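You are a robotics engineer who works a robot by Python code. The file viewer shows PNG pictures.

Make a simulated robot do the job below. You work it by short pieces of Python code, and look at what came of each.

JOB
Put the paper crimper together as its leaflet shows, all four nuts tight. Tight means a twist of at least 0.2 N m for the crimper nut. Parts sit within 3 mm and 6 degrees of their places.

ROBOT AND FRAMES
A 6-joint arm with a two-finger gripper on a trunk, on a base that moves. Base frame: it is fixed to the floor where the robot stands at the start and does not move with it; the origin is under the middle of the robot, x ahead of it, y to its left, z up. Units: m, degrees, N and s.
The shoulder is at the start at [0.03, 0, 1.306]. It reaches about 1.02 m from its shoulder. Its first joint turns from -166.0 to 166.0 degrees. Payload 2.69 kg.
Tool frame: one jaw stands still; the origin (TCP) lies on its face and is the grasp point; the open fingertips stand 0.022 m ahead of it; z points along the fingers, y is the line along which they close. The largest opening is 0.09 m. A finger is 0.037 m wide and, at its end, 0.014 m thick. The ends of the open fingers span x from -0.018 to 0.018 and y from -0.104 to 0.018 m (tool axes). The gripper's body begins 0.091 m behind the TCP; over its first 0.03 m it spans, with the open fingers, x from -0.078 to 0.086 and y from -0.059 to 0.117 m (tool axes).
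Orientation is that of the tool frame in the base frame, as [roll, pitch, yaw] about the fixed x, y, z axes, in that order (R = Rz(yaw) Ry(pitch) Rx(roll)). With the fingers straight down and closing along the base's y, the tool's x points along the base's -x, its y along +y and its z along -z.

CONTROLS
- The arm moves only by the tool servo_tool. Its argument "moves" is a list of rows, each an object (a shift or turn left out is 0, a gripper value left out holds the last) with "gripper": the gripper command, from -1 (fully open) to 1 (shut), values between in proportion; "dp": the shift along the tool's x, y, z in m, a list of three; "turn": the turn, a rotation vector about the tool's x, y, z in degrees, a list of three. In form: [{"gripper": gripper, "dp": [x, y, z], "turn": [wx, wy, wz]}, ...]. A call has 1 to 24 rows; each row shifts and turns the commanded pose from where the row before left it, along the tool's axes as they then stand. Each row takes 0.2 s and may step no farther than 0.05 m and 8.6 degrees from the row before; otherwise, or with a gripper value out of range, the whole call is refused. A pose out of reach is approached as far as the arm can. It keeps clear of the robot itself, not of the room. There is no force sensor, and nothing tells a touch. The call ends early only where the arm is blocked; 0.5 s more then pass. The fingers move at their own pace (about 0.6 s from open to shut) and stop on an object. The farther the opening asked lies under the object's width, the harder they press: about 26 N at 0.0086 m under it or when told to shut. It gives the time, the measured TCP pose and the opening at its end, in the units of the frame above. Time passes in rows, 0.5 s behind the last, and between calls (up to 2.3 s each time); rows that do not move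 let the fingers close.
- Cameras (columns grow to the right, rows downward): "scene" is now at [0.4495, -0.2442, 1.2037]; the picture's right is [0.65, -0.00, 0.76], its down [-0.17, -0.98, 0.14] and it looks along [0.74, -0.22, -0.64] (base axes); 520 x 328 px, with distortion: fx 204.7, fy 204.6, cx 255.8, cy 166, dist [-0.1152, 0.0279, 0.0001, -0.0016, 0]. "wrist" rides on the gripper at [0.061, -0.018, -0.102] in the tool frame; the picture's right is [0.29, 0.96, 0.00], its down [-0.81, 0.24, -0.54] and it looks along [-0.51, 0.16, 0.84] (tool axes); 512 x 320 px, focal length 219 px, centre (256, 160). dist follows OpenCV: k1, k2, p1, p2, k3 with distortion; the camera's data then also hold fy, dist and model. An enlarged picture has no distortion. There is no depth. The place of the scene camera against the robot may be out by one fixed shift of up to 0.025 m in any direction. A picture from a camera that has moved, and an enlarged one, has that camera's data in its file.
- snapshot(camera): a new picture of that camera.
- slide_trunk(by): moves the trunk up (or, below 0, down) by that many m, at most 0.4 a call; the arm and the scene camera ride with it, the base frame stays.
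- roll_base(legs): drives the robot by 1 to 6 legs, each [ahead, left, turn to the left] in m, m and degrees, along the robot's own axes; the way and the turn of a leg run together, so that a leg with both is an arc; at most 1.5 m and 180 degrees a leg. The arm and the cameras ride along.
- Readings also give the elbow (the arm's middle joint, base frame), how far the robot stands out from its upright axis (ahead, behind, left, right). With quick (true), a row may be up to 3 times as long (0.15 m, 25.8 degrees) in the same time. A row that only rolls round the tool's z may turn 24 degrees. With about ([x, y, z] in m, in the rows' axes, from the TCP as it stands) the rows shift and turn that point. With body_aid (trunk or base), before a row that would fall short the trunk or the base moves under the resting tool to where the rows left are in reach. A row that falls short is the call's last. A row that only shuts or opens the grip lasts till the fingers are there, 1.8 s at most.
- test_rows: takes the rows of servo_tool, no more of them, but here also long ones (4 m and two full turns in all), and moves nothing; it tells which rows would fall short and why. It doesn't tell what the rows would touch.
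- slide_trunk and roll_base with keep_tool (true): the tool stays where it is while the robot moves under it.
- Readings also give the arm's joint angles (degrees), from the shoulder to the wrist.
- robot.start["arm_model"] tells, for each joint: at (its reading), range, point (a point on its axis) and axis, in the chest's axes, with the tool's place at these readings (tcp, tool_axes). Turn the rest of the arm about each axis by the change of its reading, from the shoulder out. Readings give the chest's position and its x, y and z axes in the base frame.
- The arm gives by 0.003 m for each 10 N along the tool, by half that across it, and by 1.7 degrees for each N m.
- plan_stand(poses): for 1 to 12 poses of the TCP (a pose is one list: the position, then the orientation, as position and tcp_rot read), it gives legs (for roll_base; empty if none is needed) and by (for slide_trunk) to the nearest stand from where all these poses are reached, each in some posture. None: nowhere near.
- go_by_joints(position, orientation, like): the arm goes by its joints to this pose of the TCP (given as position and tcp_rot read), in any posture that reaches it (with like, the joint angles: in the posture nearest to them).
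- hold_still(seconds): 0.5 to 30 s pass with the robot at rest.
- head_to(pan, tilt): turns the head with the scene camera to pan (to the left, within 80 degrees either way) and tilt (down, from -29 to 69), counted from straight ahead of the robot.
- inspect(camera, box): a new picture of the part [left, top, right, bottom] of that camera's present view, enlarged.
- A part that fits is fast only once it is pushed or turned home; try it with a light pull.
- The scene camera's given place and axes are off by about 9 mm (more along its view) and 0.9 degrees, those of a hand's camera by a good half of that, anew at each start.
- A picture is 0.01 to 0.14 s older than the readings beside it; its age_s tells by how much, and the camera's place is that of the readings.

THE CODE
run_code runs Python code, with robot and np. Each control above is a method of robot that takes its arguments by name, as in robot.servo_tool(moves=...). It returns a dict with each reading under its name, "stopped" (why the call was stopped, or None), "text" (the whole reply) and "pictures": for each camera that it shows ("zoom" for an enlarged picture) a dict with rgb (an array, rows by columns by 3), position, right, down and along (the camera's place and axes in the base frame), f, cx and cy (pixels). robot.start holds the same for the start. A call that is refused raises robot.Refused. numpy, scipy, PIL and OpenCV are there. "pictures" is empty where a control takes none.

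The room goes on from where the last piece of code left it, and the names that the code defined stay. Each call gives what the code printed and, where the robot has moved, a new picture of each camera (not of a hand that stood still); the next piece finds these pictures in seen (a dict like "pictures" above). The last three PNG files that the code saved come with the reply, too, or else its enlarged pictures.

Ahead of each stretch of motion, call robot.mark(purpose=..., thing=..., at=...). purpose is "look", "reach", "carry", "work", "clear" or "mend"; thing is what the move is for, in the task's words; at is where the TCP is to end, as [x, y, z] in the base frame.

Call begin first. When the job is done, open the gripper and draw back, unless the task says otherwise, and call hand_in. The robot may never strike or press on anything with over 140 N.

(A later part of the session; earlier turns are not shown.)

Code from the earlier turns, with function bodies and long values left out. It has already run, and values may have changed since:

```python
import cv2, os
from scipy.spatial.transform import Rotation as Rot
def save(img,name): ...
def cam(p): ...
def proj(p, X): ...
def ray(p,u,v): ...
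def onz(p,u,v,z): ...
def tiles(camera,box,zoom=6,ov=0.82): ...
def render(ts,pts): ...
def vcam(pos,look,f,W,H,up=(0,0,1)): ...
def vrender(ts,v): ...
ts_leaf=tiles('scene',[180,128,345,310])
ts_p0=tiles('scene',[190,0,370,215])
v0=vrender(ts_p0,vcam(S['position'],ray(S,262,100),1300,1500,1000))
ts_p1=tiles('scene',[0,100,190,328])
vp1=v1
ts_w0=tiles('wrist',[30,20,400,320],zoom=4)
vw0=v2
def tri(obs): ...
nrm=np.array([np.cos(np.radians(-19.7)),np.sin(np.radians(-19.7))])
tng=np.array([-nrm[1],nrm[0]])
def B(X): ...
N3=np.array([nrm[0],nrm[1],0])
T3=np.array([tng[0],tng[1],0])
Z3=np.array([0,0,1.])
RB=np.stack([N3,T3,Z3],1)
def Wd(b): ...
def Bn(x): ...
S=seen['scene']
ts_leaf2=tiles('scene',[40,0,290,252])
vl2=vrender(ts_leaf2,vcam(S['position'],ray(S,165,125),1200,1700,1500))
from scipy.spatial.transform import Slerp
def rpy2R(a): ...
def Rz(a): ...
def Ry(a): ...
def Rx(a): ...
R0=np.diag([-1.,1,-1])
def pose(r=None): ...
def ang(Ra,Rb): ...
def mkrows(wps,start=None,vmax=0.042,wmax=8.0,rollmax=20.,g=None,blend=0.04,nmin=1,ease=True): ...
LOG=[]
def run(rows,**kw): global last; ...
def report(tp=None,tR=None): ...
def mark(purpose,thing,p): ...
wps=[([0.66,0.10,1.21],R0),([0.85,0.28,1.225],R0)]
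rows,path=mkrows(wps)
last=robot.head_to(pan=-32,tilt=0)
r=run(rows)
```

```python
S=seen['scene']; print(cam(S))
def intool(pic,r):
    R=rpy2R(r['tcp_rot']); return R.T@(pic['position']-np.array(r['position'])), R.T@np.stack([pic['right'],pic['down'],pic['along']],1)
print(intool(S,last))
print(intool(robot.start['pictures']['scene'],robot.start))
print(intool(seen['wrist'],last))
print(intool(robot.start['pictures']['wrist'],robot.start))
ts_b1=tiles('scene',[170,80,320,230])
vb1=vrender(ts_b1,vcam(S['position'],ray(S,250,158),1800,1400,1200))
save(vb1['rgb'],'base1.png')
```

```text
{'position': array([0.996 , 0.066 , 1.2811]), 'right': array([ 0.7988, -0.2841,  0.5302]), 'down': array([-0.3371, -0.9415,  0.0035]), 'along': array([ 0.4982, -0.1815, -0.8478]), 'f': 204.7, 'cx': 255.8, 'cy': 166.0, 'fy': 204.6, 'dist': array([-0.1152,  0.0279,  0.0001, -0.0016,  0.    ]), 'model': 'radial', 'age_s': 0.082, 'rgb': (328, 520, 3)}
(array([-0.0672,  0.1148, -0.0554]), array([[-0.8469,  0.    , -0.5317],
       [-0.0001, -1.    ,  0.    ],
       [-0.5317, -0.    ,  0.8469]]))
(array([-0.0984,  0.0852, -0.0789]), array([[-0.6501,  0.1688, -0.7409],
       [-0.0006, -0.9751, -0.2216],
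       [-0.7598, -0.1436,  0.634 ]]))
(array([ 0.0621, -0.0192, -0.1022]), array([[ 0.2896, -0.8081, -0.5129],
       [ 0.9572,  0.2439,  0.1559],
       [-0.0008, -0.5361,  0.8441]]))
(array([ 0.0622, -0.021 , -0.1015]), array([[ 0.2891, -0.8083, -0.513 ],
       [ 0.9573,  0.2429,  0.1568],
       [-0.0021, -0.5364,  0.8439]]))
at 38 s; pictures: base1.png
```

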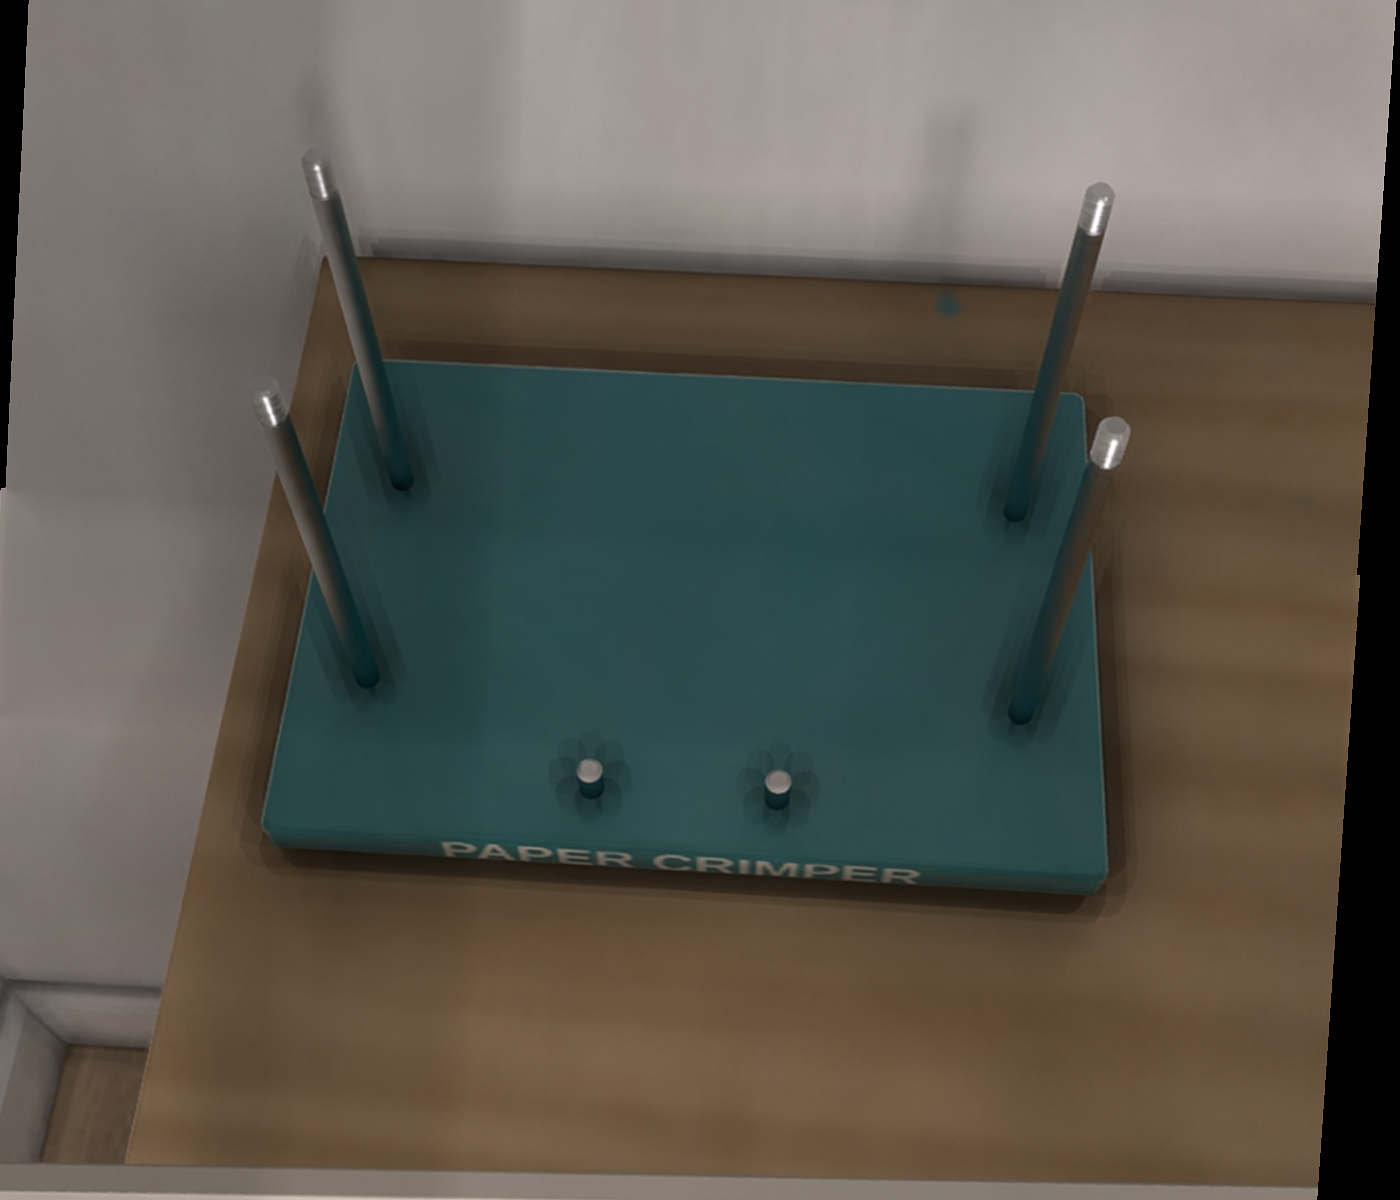

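```python
D=[((0.3512,-0.3295,1.1246),(179.9,-0.1,-180.0),(0.3954,-0.2443,1.1658),(0.9404,-0.0005,0.34),(-0.0754,-0.9754,0.2072),(0.3315,-0.2205,-0.9173)),
((0.3512,-0.3295,1.1246),(179.9,-0.1,-180.0),(0.4454,-0.1694,1.2335),(0.5028,-0.0015,0.8644),(0.3242,-0.9267,-0.1902),(0.8013,0.3759,-0.4654)),
((0.3512,-0.3295,1.1246),(179.9,-0.1,-180.0),(0.4259,-0.3072,1.205),(0.7435,-0.0011,0.6687),(-0.4469,-0.7448,0.4956),(0.4975,-0.6673,-0.5543)),
((0.3512,-0.3295,1.1246),(179.9,-0.1,-180.0),(0.3334,-0.3337,1.199),(0.9807,0.0005,-0.1958),(0.164,-0.5482,0.8201),(-0.1069,-0.8363,-0.5377)),
((0.3512,-0.3295,1.1246),(179.9,-0.1,-180.0),(0.2256,-0.2493,1.2547),(0.2576,0.0018,-0.9663),(0.2492,-0.9663,0.0647),(-0.9336,-0.2575,-0.2493)),
((0.3512,-0.3295,1.1246),(179.9,-0.1,-180.0),(0.2643,-0.1572,1.2385),(0.4975,0.0016,-0.8674),(-0.4162,-0.8769,-0.2403),(-0.7611,0.4806,-0.4356)),
((0.3512,-0.3295,1.1246),(179.9,-0.1,-180.0),(0.477,-0.2652,1.2656),(0.176,-0.0018,0.9844),(-0.3685,-0.9274,0.0642),(0.9128,-0.374,-0.1639)),
((0.0565,0.479,1.1245),(179.9,-0.1,-53.6),(-0.1283,0.4668,1.2411),(-0.2494,0.3417,0.9061),(0.5723,0.8068,-0.1467),(-0.7812,0.482,-0.3968)),
((0.0565,0.479,1.1245),(179.9,-0.1,-53.6),(0.1097,0.3949,1.2619),(-0.1538,0.206,-0.9664),(0.0803,0.9774,0.1956),(0.9848,-0.0475,-0.1669)),
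((0.6003,-0.1956,1.1245),(179.9,-0.1,162.0),(0.74,-0.1202,1.2241),(0.4764,-0.1571,0.8651),(-0.3108,-0.9505,-0.0015),(0.8225,-0.2681,-0.5017)),
((0.8939,-0.0196,1.2262),(-179.8,-0.1,160.3),(0.996,0.066,1.2811),(0.7988,-0.2841,0.5302),(-0.3371,-0.9415,0.0035),(0.4982,-0.1815,-0.8478))]
A=[];b=[]
for p,a,c,r_,d_,l_ in D:
    R=rpy2R(a); ct=R.T@(np.array(c)-p); Rc=R.T@np.array([r_,d_,l_]).T
    print(ct,Rc[:,2],Rc[:,0])
    A.append(np.c_[np.eye(3),Rc]); b.append(ct)
x=np.linalg.lstsq(np.vstack(A[:7]),np.concatenate(b[:7]),rcond=None)[0]; print(x)
for a_,b_ in zip(A,b): print(np.round((b_-a_@x)*1000,1))
```

```text
[-0.0441  0.0853 -0.0411] [-0.3331 -0.2221  0.9163] [-0.9398  0.0001 -0.3416]
[-0.094   0.1603 -0.1088] [-0.8021  0.3751  0.4647] [-0.5013  0.     -0.8653]
[-0.0746  0.0224 -0.0805] [-0.4985 -0.6683  0.5523] [-0.7423  0.0001 -0.67  ]
[ 0.0179 -0.0041 -0.0744] [ 0.106  -0.8372  0.5364] [-0.981   0.0002  0.1941]
[ 0.1258  0.0804 -0.1297] [ 0.9332 -0.2579  0.2505] [-0.2593  0.0001  0.9659]
[ 0.0871  0.1725 -0.1134] [0.7603 0.4798 0.4378] [-0.499   0.0001  0.8665]
[-0.1256  0.0645 -0.1411] [-0.9131 -0.3743  0.1617] [-0.1743 -0.0001 -0.9847]
[-0.0996  0.1562 -0.1165] [-0.8522  0.3421  0.3959] [-0.4214 -0.0004 -0.9068]
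[ 0.0995  0.0073 -0.1372] [ 0.6223 -0.7648  0.1667] [-0.2588 -0.0001  0.966 ]
[-0.1094  0.1151 -0.0996] [-0.866  -0.0017  0.5002] [-0.5001 -0.0007 -0.866 ]
[-0.0672  0.1148 -0.0554] [-0.5317  0.      0.8469] [-0.8469 -0.0001 -0.5317]
[ 0.0003  0.0892 -0.1634  0.     -0.025   0.1278]
[-0.  0.  0.]
[ 0. -0. -0.]
[-0. -0. -0.]
[-0.  0. -0.]
[ 0.  0. -0.]
[-0.  0.  0.]
[-0. -0.  0.]
[ 1.2 -0.2 -0. ]
[ 1.2 -0.3 -0. ]
[ 1.   1.  -0.1]
[ 0.4  0.6 -0.2]
at 38 s; pictures: none, as the robot has not moved
```

```python
PIV=np.array([0.0,0.089,-0.1635]); OFF=np.array([0,-0.025,0.1278]); WPOS=np.array([0.061,-0.018,-0.102])
def Rof(p): 
    M=np.stack([p['right'],p['down'],p['along']],1); U,_,Vt=np.linalg.svd(M); return U@Vt
WROT=Rot.from_matrix([intool(seen['wrist'],last)[1],intool(robot.start['pictures']['wrist'],robot.start)[1]]).mean().as_matrix()
STN=[]; VIEWS=[]
def station(pos,rot,wr=None,sc=None,cmd=None):
    R=rpy2R(rot); ps=[np.array(pos,float)]
    if wr is not None:
        R=Rof(wr)@WROT.T; ps.append(wr['position']-R@WPOS)
    if sc is not None: ps.append(sc['position']-R@PIV-Rof(sc)@OFF)
    STN.append(dict(p0=Bn(np.mean(ps,0)),R0=RB.T@R,Rw=R,ps=[Bn(x) for x in ps],d=np.zeros(6),cmd=cmd)); return len(STN)-1
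def addview(camera,ts,st):
    Rh=STN[st]['Rw'].T@Rof(ts[0]) if camera=='scene' else WROT
    VIEWS.append(dict(cam=camera,ts=ts,st=st,Rh=Rh)); return VIEWS[-1]
CAL=np.zeros(15)  # wrist dp(tool), wrist drot, scene dpivot(tool), scene doff(cam), scene drot
def rv(x): return Rot.from_rotvec(x).as_matrix()
def camtool(V,cal=None):
    c=CAL if cal is None else cal
    if V['cam']=='wrist': return WPOS+c[0:3], V['Rh']@rv(c[3:6])
    return PIV+c[6:9]+V['Rh']@(OFF+c[9:12]), V['Rh']@rv(c[12:15])
def stpose(i,d=None):
    s_=STN[i]; d=s_['d'] if d is None else d
    return s_['p0']+d[:3], rv(d[3:])@s_['R0']
def campose(V,cal=None,d=None):
    p,R=stpose(V['st'],d); c,Rc=camtool(V,cal); return p+R@c, R@Rc
def T(V,tool=False):
    c,R=camtool(V) if tool else campose(V)
    return [dict(position=c,right=R[:,0],down=R[:,1],along=R[:,2],f=t['f'],cx=t['cx'],cy=t['cy'],rgb=t['rgb']) for t in V['ts']]
s0=station((0.3512,-0.3295,1.1246),(179.9,-0.1,-180.0),ts_w0[0],ts_leaf[0])
V_leaf=addview('scene',ts_leaf,s0); V_p0=addview('scene',ts_p0,s0); V_p1=addview('scene',ts_p1,s0); V_w0=addview('wrist',ts_w0,s0)
s1=station((0.6003,-0.1956,1.1245),(179.9,-0.1,162.0),None,ts_leaf2[0]); V_leaf2=addview('scene',ts_leaf2,s1)
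s2=station(last['position'],last['tcp_rot'],seen['wrist'],seen['scene'])
V_b1=addview('scene',ts_b1+tiles('scene',[40,60,200,328]),s2)
V_w2=addview('wrist',tiles('wrist',[0,0,400,240]),s2)
for s_ in STN: print(s_['ps'])
robot.mark(purpose='look',thing='crimper base',at=last['position'])
last=robot.head_to(pan=-18,tilt=32)
S=robot.snapshot(camera='scene')['pictures']['scene']
print(last['position'],last['tcp_rot'])
```

```text
[array([ 0.4417, -0.1918,  1.1246]), array([ 0.4416, -0.1951,  1.1242]), array([ 0.4411, -0.1919,  1.1246])]
[array([0.6311, 0.0182, 1.1245]), array([0.6297, 0.0194, 1.1245])]
[array([0.8482, 0.2829, 1.2262]), array([0.847 , 0.2816, 1.2264]), array([0.8474, 0.2836, 1.2264])]
[0.894, -0.0196, 1.2261] [-179.8, -0.1, 160.3]
at 39 s; pictures: scene, wrist, 242_zoom.png, 243_zoom.png, 244_zoom.png
```

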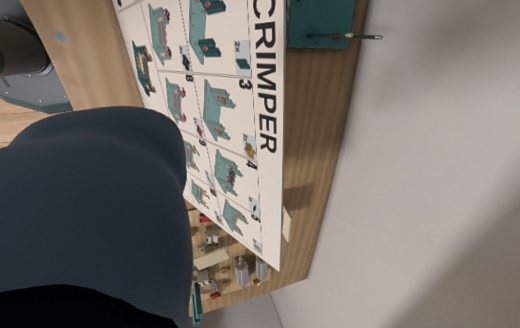

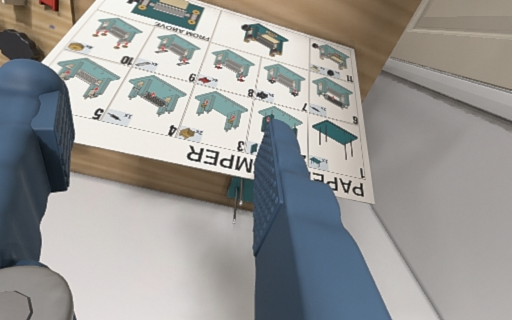

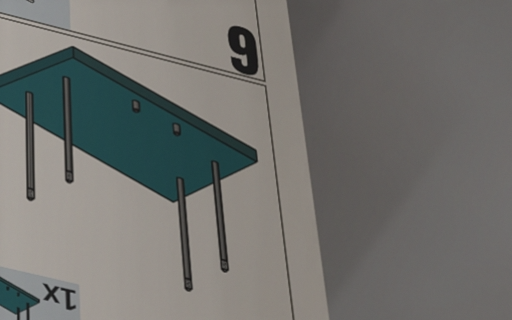

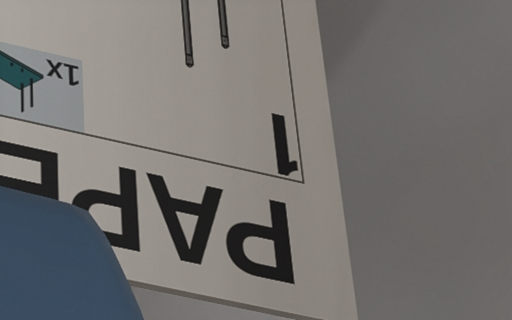

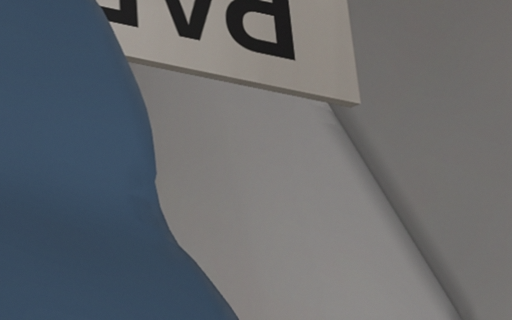

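```python
from scipy.optimize import least_squares
V_b2=addview('scene',tiles('scene',[110,0,390,270]),s2)
# leaflet plane in bench frame: origin TL, axes u (right), v (down); reference image in mm*3
LP=dict(O=np.array([0.9254,0.4569,1.132]))
u_=np.array([0.9396,0.0433,1.134])-LP['O']; u_[2]=0; u_/=np.linalg.norm(u_)
v_=np.array([0.7835,0.4507,0.8719])-LP['O']; v_-=u_*(v_@u_); v_/=np.linalg.norm(v_)
LP['R']=np.stack([u_,v_,np.cross(u_,v_)],1)
PX=3000.; MG=0.06
def lgrid():
    U,V=np.meshgrid(np.arange(int((0.42+2*MG)*PX)),np.arange(int((0.3+2*MG)*PX)))
    return U/PX-MG,V/PX-MG
LU,LV=lgrid()
def lpts(U,V): return LP['O']+np.asarray(U)[...,None]*LP['R'][:,0]+np.asarray(V)[...,None]*LP['R'][:,1]
def gnorm(im):
    g=cv2.cvtColor(im,cv2.COLOR_RGB2GRAY).astype(np.float32)
    m=cv2.GaussianBlur(g,(0,0),25); return np.clip(128+(g-m)/(m+10)*150,0,255).astype(np.uint8)
REF=render(T(V_leaf),lpts(LU,LV)); REFg=gnorm(REF)
REFcam=campose(V_leaf); REFLP=dict(LP)
save(REF,'ref.png')
```

```text
at 39 s; pictures: ref.png
```

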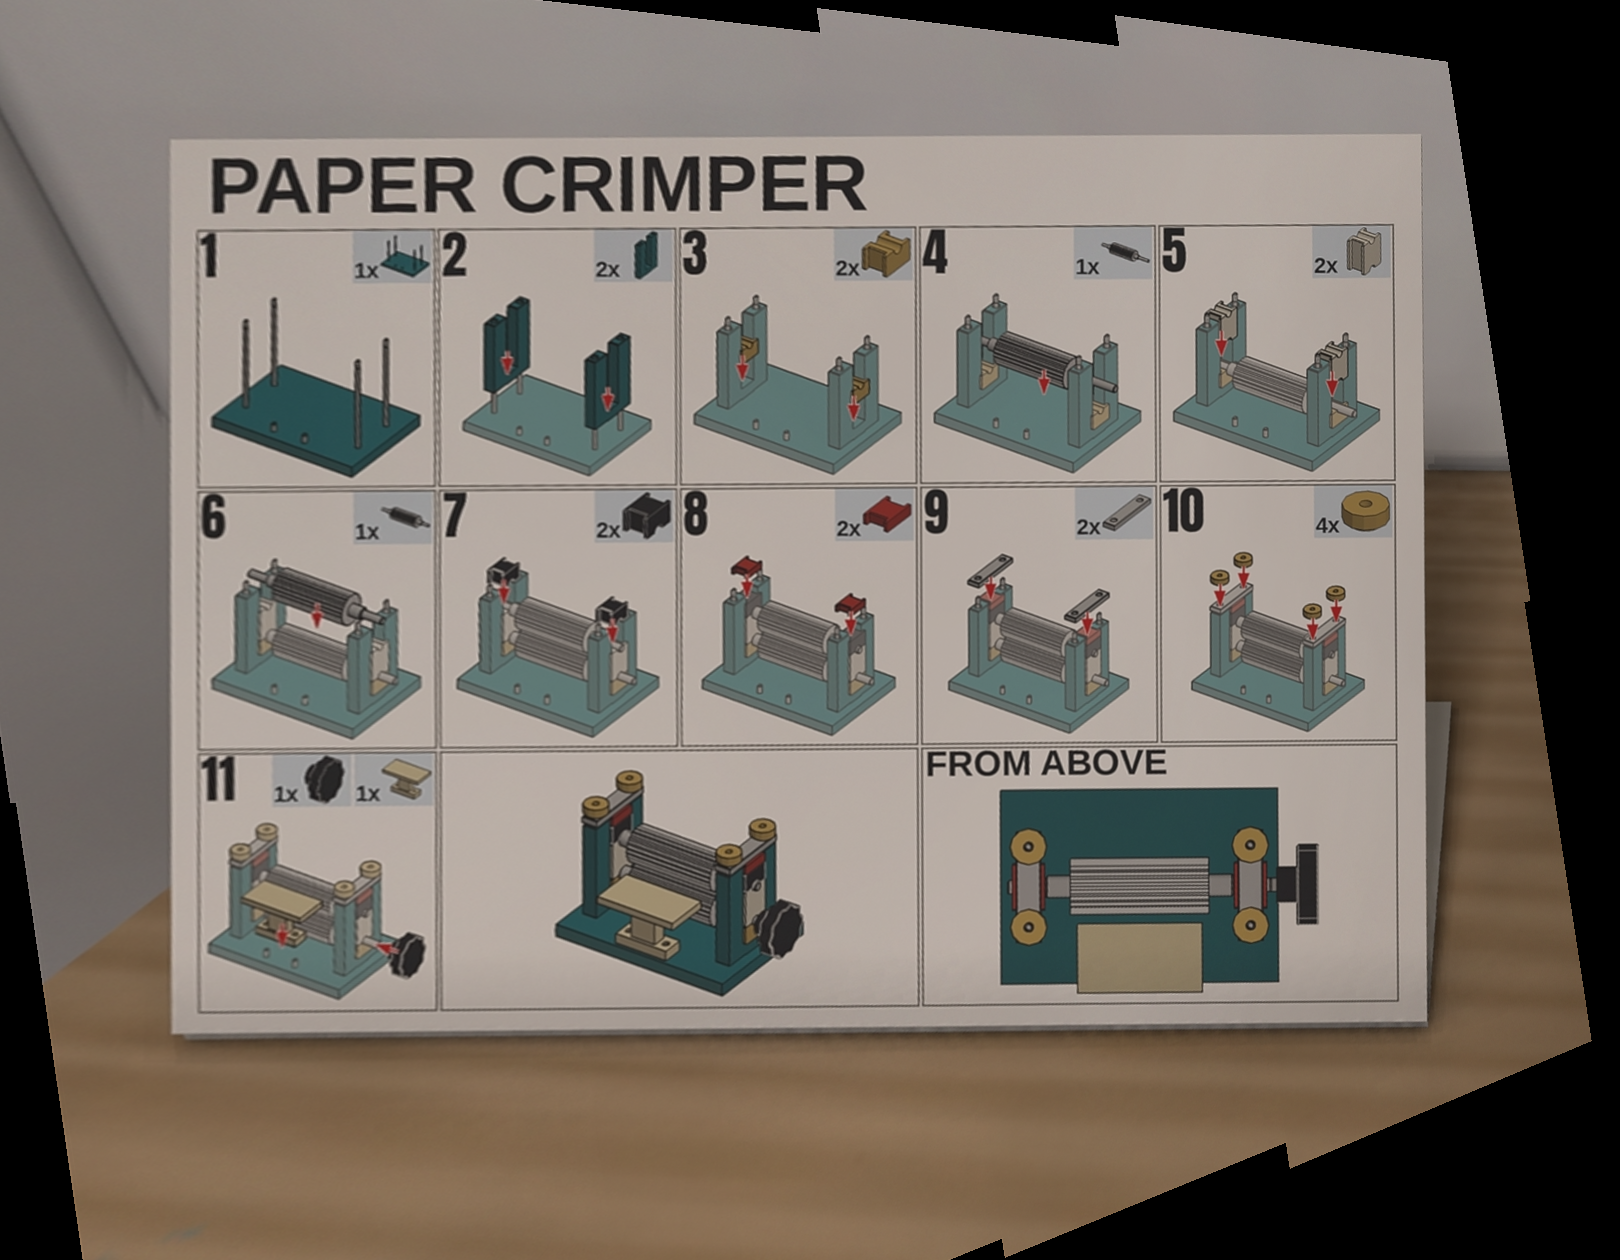

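```python
msk=np.zeros(REFg.shape,np.uint8); msk[150:1020,190:1410]=255
FP=cv2.goodFeaturesToTrack(cv2.GaussianBlur(REFg,(0,0),1.2),350,0.05,22,mask=msk,blockSize=9)[:,0]
FQ=np.c_[FP/PX-MG,np.ones(len(FP))]
sift=cv2.SIFT_create(4000); RK,RD=sift.detectAndCompute(REFg,msk)
LM=np.c_[LP['R'][:,0],LP['R'][:,1],LP['O']]; LH=np.zeros(2)
def lX(q,M=None,h=None):
    M=LM if M is None else M; h=LH if h is None else h
    return (q@M.T)/(1+q[...,:2]@h)[...,None]
LQ=np.stack([LU,LV,np.ones_like(LU)],-1)
def matchleaf(V,minn=12):
    ts=T(V); im=render(ts,lX(LQ)); g=gnorm(im)
    k,d=sift.detectAndCompute(g,(im.sum(2)>0).astype(np.uint8)*255)
    V['leaf']=None
    if d is None or len(k)<5: return 0
    ms=cv2.BFMatcher().knnMatch(RD,d,k=3)
    pa=[];pb=[]
    for m in ms:
        for mm in m:
            a=np.array(RK[mm.queryIdx].pt); b=np.array(k[mm.trainIdx].pt)
            if np.linalg.norm(a-b)<110 and mm.distance<260: pa.append(a); pb.append(b); break
    if len(pa)<8: return 0
    Hh,inl=cv2.findHomography(np.float32(pa),np.float32(pb),cv2.RANSAC,3.0)
    if Hh is None or inl.sum()<8: return 0
    gw=cv2.warpPerspective(g,Hh,g.shape[::-1],flags=cv2.WARP_INVERSE_MAP|cv2.INTER_CUBIC)
    ga=cv2.GaussianBlur(REFg,(0,0),1.0); gb=cv2.GaussianBlur(gw,(0,0),1.0)
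    ids=[];P=[]
    for i,(x,y) in enumerate(FP.astype(int)):
        c=cv2.matchTemplate(gb[y-20:y+21,x-20:x+21],ga[y-14:y+15,x-14:x+15],cv2.TM_CCOEFF_NORMED)
        j,l=np.unravel_index(c.argmax(),c.shape)
        if c[j,l]<0.88 or min(j,l)<1 or max(j,l)>11: continue
        dx=0.5*(c[j,l-1]-c[j,l+1])/(c[j,l-1]-2*c[j,l]+c[j,l+1]); dy=0.5*(c[j-1,l]-c[j+1,l])/(c[j-1,l]-2*c[j,l]+c[j+1,l])
        ids.append(i); P.append([FP[i,0]+l-6+dx,FP[i,1]+j-6+dy])
    if len(ids)<minn: return 0
    P=cv2.perspectiveTransform(np.float32(P)[None],Hh)[0]; ids=np.array(ids)
    H2,inl=cv2.findHomography(FP[ids],P,cv2.RANSAC,1.2); inl=inl[:,0]>0
    X=lX(np.c_[P[inl]/PX-MG,np.ones(inl.sum())]); c,R=campose(V); d=(X-c)@R
    V['leaf']=(ids[inl],d/np.linalg.norm(d,axis=1)[:,None]); return int(inl.sum())
for V in VIEWS: print(V['cam'],V['st'],matchleaf(V))
```

```text
scene 0 350
scene 0 0
scene 0 0
wrist 0 14
scene 1 239
scene 2 218
wrist 2 309
scene 2 210
at 39 s; pictures: none, as the robot has not moved
```

```python
PTS={}
def obs_raw(name,V,vv,u,v_):   # virtual view rendered with reported poses
    PTS.setdefault(name,[]).append((V,Rof(V['ts'][0]).T@ray(vv,u,v_)))
for n,a,b,c in [('nutA',(662,762),(729,707),(872,567)),('nutB',(396,627),(483,637),(792,476)),('fr1',(946,436),(920,438),(1049,452)),('corner',(238,301),(231,359),(794,325)),('strap',(730,439),(696,426),(983,449)),('tablehole',(622,551),(643,539),(903,479))]:
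    obs_raw(n,V_p0,v0,*a); obs_raw(n,V_p1,vp1,*b); obs_raw(n,V_w0,vw0,*c)
def tri2(rays):
    A=np.zeros((3,3)); b=np.zeros(3)
    for c,d in rays: M=np.eye(3)-np.outer(d,d); A+=M; b+=M@c
    return np.linalg.solve(A,b)
def ba(verbose=True):
    global CAL,LM,LH
    ns=len(STN)
    def unpack(x): return x[:15],x[15:24].reshape(3,3),x[24:26],x[26:].reshape(ns,6)
    sig=np.r_[[0.005]*3,[0.009]*3,[0.015]*3,[0.009]*3,[0.016]*3]
    def res(x,det=False):
        cal,M,h,ds=unpack(x); out=[cal/sig]; rep=[]
        out.append((ds/np.r_[[0.001]*3,[0.0012]*3]).ravel())
        cp={id(V):campose(V,cal,ds[V['st']]) for V in VIEWS}
        for V in VIEWS:
            if V.get('leaf') is None: continue
            ids,d=V['leaf']; c,R=cp[id(V)]
            e=(lX(FQ[ids],M,h)-c)@R; e/=np.linalg.norm(e,axis=1)[:,None]
            w=min(1,np.sqrt(40/len(ids)))
            out.append(((e-d)/0.0005*w).ravel()); rep.append((V['cam'],V['st'],len(ids),round(float(np.sqrt(((e-d)**2).sum(1).mean())*1000),2)))
        for n,ob in PTS.items():
            if len(ob)<2: continue
            rs=[(cp[id(V)][0],cp[id(V)][1]@d) for V,d in ob]; X=tri2(rs)
            e=np.array([(X-c)/np.linalg.norm(X-c)-d for c,d in rs]); out.append((e/0.0012).ravel()); rep.append((n,X,np.round(np.linalg.norm(e,axis=1)*1000,1)))
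        return rep if det else np.concatenate(out)
    x0=np.r_[CAL,LM.ravel(),LH,np.concatenate([s_['d'] for s_ in STN])]
    sol=least_squares(res,x0,x_scale=0.001,loss='soft_l1',f_scale=2.0)
    CAL,LM,LH,ds=unpack(sol.x)
    for s_,d in zip(STN,ds): s_['d']=d
    if verbose:
        sd=np.sqrt(np.diag(np.linalg.inv(sol.jac.T@sol.jac)))
        print('cost',sol.cost); print('CAL',np.round(CAL*1000,1)); print('sd ',np.round(sd[:15]*1000,1)); print(np.round(ds*1000,1))
        for r_ in res(sol.x,True): print(r_)
ba()
for n,px in [('TL',(170,139)),('TR',(1421,134)),('BR',(1428,1021)),('BL',(172,1032))]:
    print(n,lX(np.array([px[0]/PX-MG,px[1]/PX-MG,1])))
```

```text
cost 202.15562498970138
CAL [ -4.2  -3.   -0.   -7.    3.5   7.2  16.1  -2.2   0.3   2.8   6.3   8.7   2.1 -14.   16.4]
sd  [3.9 3.9 4.7 1.  1.4 0.3 3.9 4.1 4.8 1.1 0.7 0.5 1.4 0.9 0.3]
[[ 0.3  0.4 -1.1  2.8 -0.3  0.7]
 [ 0.  -0.4 -0.7 -0.6 -0.5 -2.8]
 [-0.3  0.1  2.5 -4.6  2.2  1.1]]
('scene', 0, 350, 0.43)
('wrist', 0, 14, 0.67)
('scene', 1, 239, 0.29)
('scene', 2, 218, 0.68)
('wrist', 2, 309, 0.73)
('scene', 2, 210, 0.33)
('nutA', array([ 0.7306, -0.1869,  0.891 ]), array([3.7, 3.9, 6.3]))
('nutB', array([ 0.8065, -0.1125,  0.8897]), array([3. , 1.5, 3.4]))
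('fr1', array([ 0.7489, -0.2737,  0.9823]), array([3.2, 4.5, 6.5]))
('corner', array([ 1.0487, -0.0465,  0.8737]), array([2.5, 0.8, 2.5]))
('strap', array([ 0.8801, -0.2414,  0.8846]), array([2.3, 2.2, 3.9]))
('tablehole', array([ 0.8233, -0.1901,  0.8898]), array([2.8, 2.6, 4.4]))
TL [0.9318 0.458  1.1323]
TR [0.9478 0.037  1.1315]
BR [0.7966 0.0318 0.8726]
BL [0.781  0.4515 0.874 ]
at 39 s; pictures: none, as the robot has not moved
```

```python
def freefit():
    nv=len(VIEWS); cp0=[campose(V) for V in VIEWS]; idx={id(V):i for i,V in enumerate(VIEWS)}
    def res(x,det=False):
        M=x[:9].reshape(3,3); h=x[9:11]; ds=x[11:].reshape(nv,6); out=[(ds/np.r_[[0.003]*3,[0.01]*3]).ravel()]; rep=[]
        cp=[(c+d[:3],R@rv(d[3:])) for (c,R),d in zip(cp0,ds)]
        for V,(c,R) in zip(VIEWS,cp):
            if V.get('leaf') is None: continue
            ids,d=V['leaf']; e=(lX(FQ[ids],M,h)-c)@R; e/=np.linalg.norm(e,axis=1)[:,None]
            out.append(((e-d)/0.0003).ravel()); rep.append((V['cam'],V['st'],len(ids),round(float(np.sqrt(((e-d)**2).sum(1).mean())*1000),2)))
        for n,ob in PTS.items():
            rs=[(cp[idx[id(V)]][0],cp[idx[id(V)]][1]@d) for V,d in ob]; X=tri2(rs)
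            e=np.array([(X-c)/np.linalg.norm(X-c)-d for c,d in rs]); out.append((e/0.001).ravel()); rep.append((n,X,np.round(np.linalg.norm(e,axis=1)*1000,1)))
        return rep if det else np.concatenate(out)
    sol=least_squares(res,np.r_[LM.ravel(),LH,np.zeros(6*nv)],x_scale=0.001)
    print(np.round(sol.x[11:].reshape(nv,6)*1000,1))
    for r_ in res(sol.x,True): print(r_)
freefit()
for V in VIEWS: print([(round(t['f'],1),t['rgb'].shape[:2]) for t in V['ts'][:4]])
```

```text
[[-1.3  1.7  0.4 -4.   0.4 -0.5]
 [-1.   0.7 -0.2 -0.6 -1.6 -1.1]
 [-0.1  0.7 -1.2 -3.4 -0.8  3.2]
 [ 1.  -1.9  1.3  1.5 -0.6 -5.3]
 [ 0.8  0.2 -0.1  1.2  0.3 -1.2]
 [-0.3 -0.2  0.3  1.   2.8  0.8]
 [ 1.  -1.2 -0.3  0.1  5.2 -2.4]
 [-0.  -0.1 -0.2  1.5  2.4 -0.5]]
('scene', 0, 350, 0.02)
('wrist', 0, 14, 0.11)
('scene', 1, 239, 0.16)
('scene', 2, 218, 0.21)
('wrist', 2, 309, 0.15)
('scene', 2, 210, 0.25)
('nutA', array([ 0.7301, -0.187 ,  0.891 ]), array([0.3, 0.6, 0.8]))
('nutB', array([ 0.8057, -0.1126,  0.89  ]), array([0. , 0.7, 0.6]))
('fr1', array([ 0.7477, -0.2734,  0.983 ]), array([0.2, 0.2, 0.2]))
('corner', array([ 1.0441, -0.0476,  0.8759]), array([0.4, 0.4, 0.4]))
('strap', array([ 0.8774, -0.2411,  0.8863]), array([0.5, 0.4, 0.6]))
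('tablehole', array([ 0.8218, -0.1902,  0.8907]), array([0.2, 0.1, 0.2]))
[(1197.0, (327, 520)), (1185.0, (327, 520)), (1132.1, (327, 520)), (1056.5, (327, 520))]
[(1023.0, (327, 520)), (1098.9, (327, 520)), (1161.7, (327, 520)), (1197.0, (327, 520))]
[(996.7, (327, 520)), (996.7, (327, 520)), (998.4, (327, 520)), (1012.7, (327, 520))]
[(877.2, (320, 512)), (877.2, (320, 512)), (877.2, (320, 512)), (877.2, (320, 512))]
[(987.4, (327, 520)), (995.8, (327, 520)), (993.1, (327, 520)), (1002.8, (327, 520))]
[(1146.7, (327, 520)), (1192.4, (327, 520)), (1197.4, (327, 520)), (1177.1, (327, 520))]
[(1321.0, (320, 512)), (1299.6, (320, 512)), (1321.0, (320, 512)), (1321.0, (320, 512))]
[(958.2, (327, 520)), (1026.0, (327, 520)), (1097.4, (327, 520)), (1118.0, (327, 520))]
at 39 s; pictures: none, as the robot has not moved
```

```python
def campose(V,cal=None,d=None,e=None):
    p,R=stpose(V['st'],d); c,Rc=camtool(V,cal,e); return p+R@c, R@Rc
def camtool(V,cal=None,e=None):
    c=CAL if cal is None else cal
    if V['cam']=='wrist': return WPOS+c[0:3], V['Rh']@rv(c[3:6])
    e=V.get('e',np.zeros(2)) if e is None else e
    Rh=rv([0,e[0],0])@V['Rh']@rv([e[1],0,0])
    return PIV+c[6:9]+Rh@(OFF+c[9:12]), Rh@rv(c[12:15])
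def ba(verbose=True,se=0.003,sp=0.001,sr=0.002):
    global CAL,LM,LH
    ns=len(STN); nv=len(VIEWS)
    def unpack(x): return x[:15],x[15:24].reshape(3,3),x[24:26],x[26:26+6*ns].reshape(ns,6),x[26+6*ns:].reshape(nv,2)
    sig=np.r_[[0.005]*3,[0.009]*3,[0.015]*3,[0.009]*3,[0.016]*3]
    def res(x,det=False):
        cal,M,h,ds,es=unpack(x); out=[cal/sig,es.ravel()/se]; rep=[]
        out.append((ds/np.r_[[sp]*3,[sr]*3]).ravel())
        cp={id(V):campose(V,cal,ds[V['st']],e) for V,e in zip(VIEWS,es)}
        for V in VIEWS:
            if V.get('leaf') is None: continue
            ids,d=V['leaf']; c,R=cp[id(V)]
            e=(lX(FQ[ids],M,h)-c)@R; e/=np.linalg.norm(e,axis=1)[:,None]
            w=min(1,np.sqrt(40/len(ids)))
            out.append(((e-d)/0.0004*w).ravel()); rep.append((V['cam'],V['st'],len(ids),round(float(np.sqrt(((e-d)**2).sum(1).mean())*1000),2)))
        for n,ob in PTS.items():
            if len(ob)<2: continue
            rs=[(cp[id(V)][0],cp[id(V)][1]@d) for V,d in ob]; X=tri2(rs)
            e=np.array([(X-c)/np.linalg.norm(X-c)-d for c,d in rs]); out.append((e/0.001).ravel()); rep.append((n,X,np.round(np.linalg.norm(e,axis=1)*1000,1)))
        return rep if det else np.concatenate(out)
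    x0=np.r_[CAL,LM.ravel(),LH,np.concatenate([s_['d'] for s_ in STN]),np.concatenate([V.get('e',np.zeros(2)) for V in VIEWS])]
    sol=least_squares(res,x0,x_scale=0.001,loss='soft_l1',f_scale=2.0)
    CAL,LM,LH,ds,es=unpack(sol.x)
    for s_,d in zip(STN,ds): s_['d']=d
    for V,e in zip(VIEWS,es): V['e']=e
    if verbose:
        sd=np.sqrt(np.diag(np.linalg.inv(sol.jac.T@sol.jac)))
        print('cost',sol.cost); print('CAL',np.round(CAL*1000,1)); print('sd ',np.round(sd[:15]*1000,1)); print(np.round(ds*1000,1)); print(np.round(es*1000,1).tolist())
        for r_ in res(sol.x,True): print(r_)
ba()
def look(V,X,scale=4000,W=600,H=600,up=(0,0,1),tool=False):
    ts=T(V,tool); c=ts[0]['position']; d=np.asarray(X,float)-c
    vv=vrender(ts,vcam(c,d,scale*np.linalg.norm(d),W,H,up)); vv['V']=V; vv['Rc']=(camtool(V) if tool else campose(V))[1]; return vv
def obs(name,vv,u,v_): PTS.setdefault(name,[]).append((vv['V'],vv['Rc'].T@ray(vv,u,v_)))
def bright(im,k=None):
    k=k or min(2.5,200/max(np.percentile(im,97),1)); return np.clip(im.astype(float)*k,0,255).astype(np.uint8)
va=look(V_b2,[1.15,0.33,0.95],3500,700,700); vb=look(V_w2,[1.15,0.33,0.95],3500,700,700)
save(np.hstack([bright(va['rgb']),bright(vb['rgb'])]),'rods.png')
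```

```text
cost 35.113775381702
CAL [ -9.5   1.7   0.   -2.8  -2.4   4.2   7.8   1.7  -0.3  -1.3   5.    8.   -4.6 -14.8  16.2]
sd  [5.  4.  4.7 1.8 2.  2.2 5.1 4.4 4.8 1.8 1.  0.6 2.7 1.1 2.2]
[[-0.4  0.8  0.5 -0.3 -0.9 -2.3]
 [ 0.  -1.  -0.3 -1.1 -0.5  0.8]
 [ 0.3  0.1 -0.1  2.2  0.8  2.8]]
[[-0.5, 3.1], [2.4, 2.9], [2.2, 1.1], [-0.0, -0.0], [-1.2, -0.1], [-2.2, -4.2], [-0.0, 0.0], [-1.5, -3.7]]
('scene', 0, 350, 0.07)
('wrist', 0, 14, 0.13)
('scene', 1, 239, 0.16)
('scene', 2, 218, 0.21)
('wrist', 2, 309, 0.15)
('scene', 2, 210, 0.26)
('nutA', array([ 0.734 , -0.1831,  0.8896]), array([0.5, 1.2, 1.5]))
('nutB', array([ 0.8095, -0.1092,  0.8887]), array([0.2, 0.4, 0.2]))
('fr1', array([ 0.7516, -0.2694,  0.9819]), array([0.2, 0.6, 0.4]))
('corner', array([ 1.0475, -0.0458,  0.8747]), array([0.6, 0.3, 0.4]))
('strap', array([ 0.8817, -0.2384,  0.8849]), array([0.4, 0.5, 0.7]))
('tablehole', array([ 0.8258, -0.1869,  0.8893]), array([0.2, 0.1, 0.1]))
at 39 s; pictures: rods.png
```

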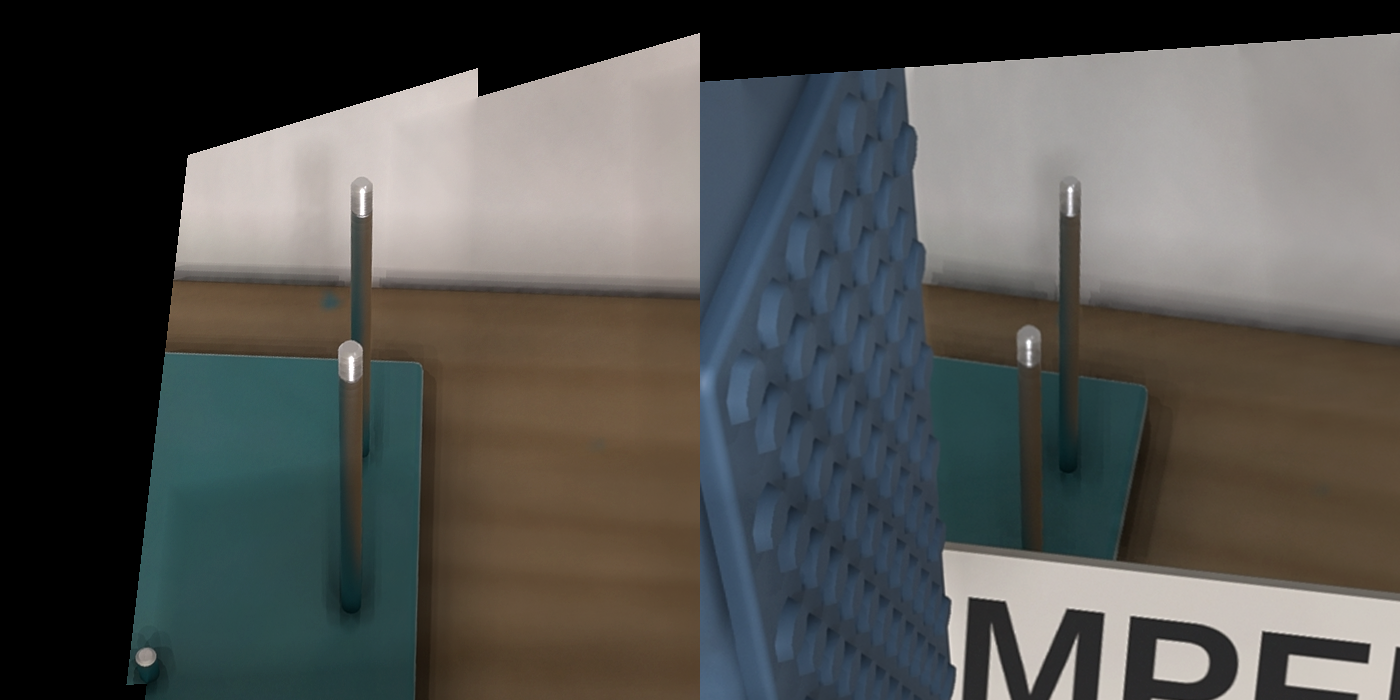

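```python
for n,a,b,c in [('rodBR',(361,184),(370,183),(1099,192)),('rodFR',(350,348),(329,332),(1114,426)),('plateBR',(422,363),(447,385),(1084,394)),('rodBRb',None,(368,466),(1015,513)),('rodFRb',(350,604),None,(1020,714)),('speck2',(330,302),None,(948,305)),('pinR',(146,657),None,(778,782))]:
    if a: obs(n,va,*a)
    if b: obs(n,vb,*b)
    obs_raw(n,V_b1,vb1,*c)
ba()
def onz_raw(V,vv,u,v_,z):
    c,R=campose(V); d=R@(Rof(V['ts'][0]).T@ray(vv,u,v_)); return c+d*(z-c[2])/d[2]
```

```text
cost 35.769319278799216
CAL [ -9.6   1.7   0.   -2.7  -2.3   4.3   7.8   1.7  -0.3  -1.3   4.9   8.   -4.6 -14.8  16.3]
sd  [5.  4.  4.7 1.8 2.  2.2 5.1 4.4 4.8 1.8 1.  0.6 2.7 1.1 2.2]
[[-0.4  0.8  0.5 -0.3 -0.9 -2.3]
 [ 0.  -1.  -0.3 -1.1 -0.5  0.8]
 [ 0.3  0.1 -0.1  2.2  0.8  2.8]]
[[-0.5, 3.1], [2.5, 3.0], [2.3, 1.1], [-0.0, -0.0], [-1.1, -0.1], [-2.3, -4.2], [0.0, 0.0], [-1.5, -3.7]]
('scene', 0, 350, 0.07)
('wrist', 0, 14, 0.13)
('scene', 1, 239, 0.16)
('scene', 2, 218, 0.21)
('wrist', 2, 309, 0.15)
('scene', 2, 210, 0.26)
('nutA', array([ 0.734 , -0.1831,  0.8896]), array([0.5, 1.2, 1.5]))
('nutB', array([ 0.8095, -0.1091,  0.8887]), array([0.2, 0.4, 0.3]))
('fr1', array([ 0.7516, -0.2693,  0.9819]), array([0.2, 0.6, 0.4]))
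('corner', array([ 1.0476, -0.0457,  0.8746]), array([0.6, 0.3, 0.4]))
('strap', array([ 0.8817, -0.2384,  0.8849]), array([0.4, 0.5, 0.7]))
('tablehole', array([ 0.8258, -0.1868,  0.8893]), array([0.2, 0.1, 0.1]))
('rodBR', array([1.1679, 0.3278, 0.998 ]), array([0.2, 0.2, 0.1]))
('rodFR', array([1.1095, 0.3282, 0.9986]), array([0.4, 0.4, 0.1]))
('plateBR', array([1.206 , 0.3074, 0.8788]), array([0.5, 0.4, 0.1]))
('rodBRb', array([1.1665, 0.3272, 0.8793]), array([0.2, 0.2]))
('rodFRb', array([1.1072, 0.3283, 0.8818]), array([0.2, 0.2]))
('speck2', array([1.248 , 0.3417, 0.8622]), array([0.2, 0.2]))
('pinR', array([1.083 , 0.3862, 0.8889]), array([0.2, 0.2]))
at 39 s; pictures: none, as the robot has not moved
```

```python
for n,uv,z in [('FL',(262,826),0.879),('FR',(1108,874),0.879),('BR',(1084,394),0.879),('BL',(355,360),0.879),('rodBL',(402,481),0.879),('rodFL',(367,677),0.879),('rodBL top',(315,158),0.998),('rodFL top',(264,386),0.998),('pinL',(590,770),0.889),('pinR',(778,782),0.889),('FRbot',(1100,893),0.865),('bench BL',(324,258),0.865),('bench B',(1376,302),0.865),('bench L',(126,1162),0.865)]:
    print(n,onz_raw(V_b1,vb1,*uv,z))
def ortho(V,n0,n1,t0,t1,z,sc=2000,grid=0.05):
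    H=int((n1-n0)*sc); W=int((t1-t0)*sc); U,Vv=np.meshgrid(np.arange(W),np.arange(H))
    im=bright(render(T(V),np.stack([n1-Vv/sc,t1-U/sc,np.full(U.shape,z)],-1))).copy()
    if grid:
        for n in np.arange(np.ceil(n0/grid)*grid,n1,grid):
            y=int(round((n1-n)*sc)); cv2.line(im,(0,y),(12,y),(255,255,0),1); cv2.putText(im,'%.2f'%n,(14,y+4),0,0.45,(255,255,0),1)
            for t in np.arange(np.ceil(t0/grid)*grid,t1,grid): cv2.drawMarker(im,(int(round((t1-t)*sc)),y),(255,255,0),0,7,1)
        for t in np.arange(np.ceil(t0/grid)*grid,t1,grid): cv2.putText(im,'%.2f'%t,(int((t1-t)*sc)-18,14),0,0.45,(255,255,0),1)
    return im
save(ortho(V_p0,0.62,1.3,-0.5,0.1,0.875),'o1.png'); save(ortho(V_leaf,0.62,1.1,-0.05,0.6,0.865),'o2.png'); save(ortho(V_w0,0.62,1.3,-0.5,0.2,0.875),'o3.png')
```

```text
FL [1.0695 0.5073 0.879 ]
FR [1.0682 0.3088 0.879 ]
BR [1.2058 0.3075 0.879 ]
BL [1.2069 0.506  0.879 ]
rodBL [1.1681 0.4877 0.879 ]
rodFL [1.1101 0.4884 0.879 ]
rodBL top [1.1688 0.4881 0.998 ]
rodFL top [1.1108 0.4884 0.998 ]
pinL [1.0836 0.4303 0.889 ]
pinR [1.0829 0.3863 0.889 ]
FRbot [1.0688 0.308  0.865 ]
bench BL [1.254  0.5247 0.865 ]
bench B [1.2534 0.2188 0.865 ]
bench L [0.9939 0.5275 0.865 ]
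at 39 s; pictures: o1.png, o2.png, o3.png
```

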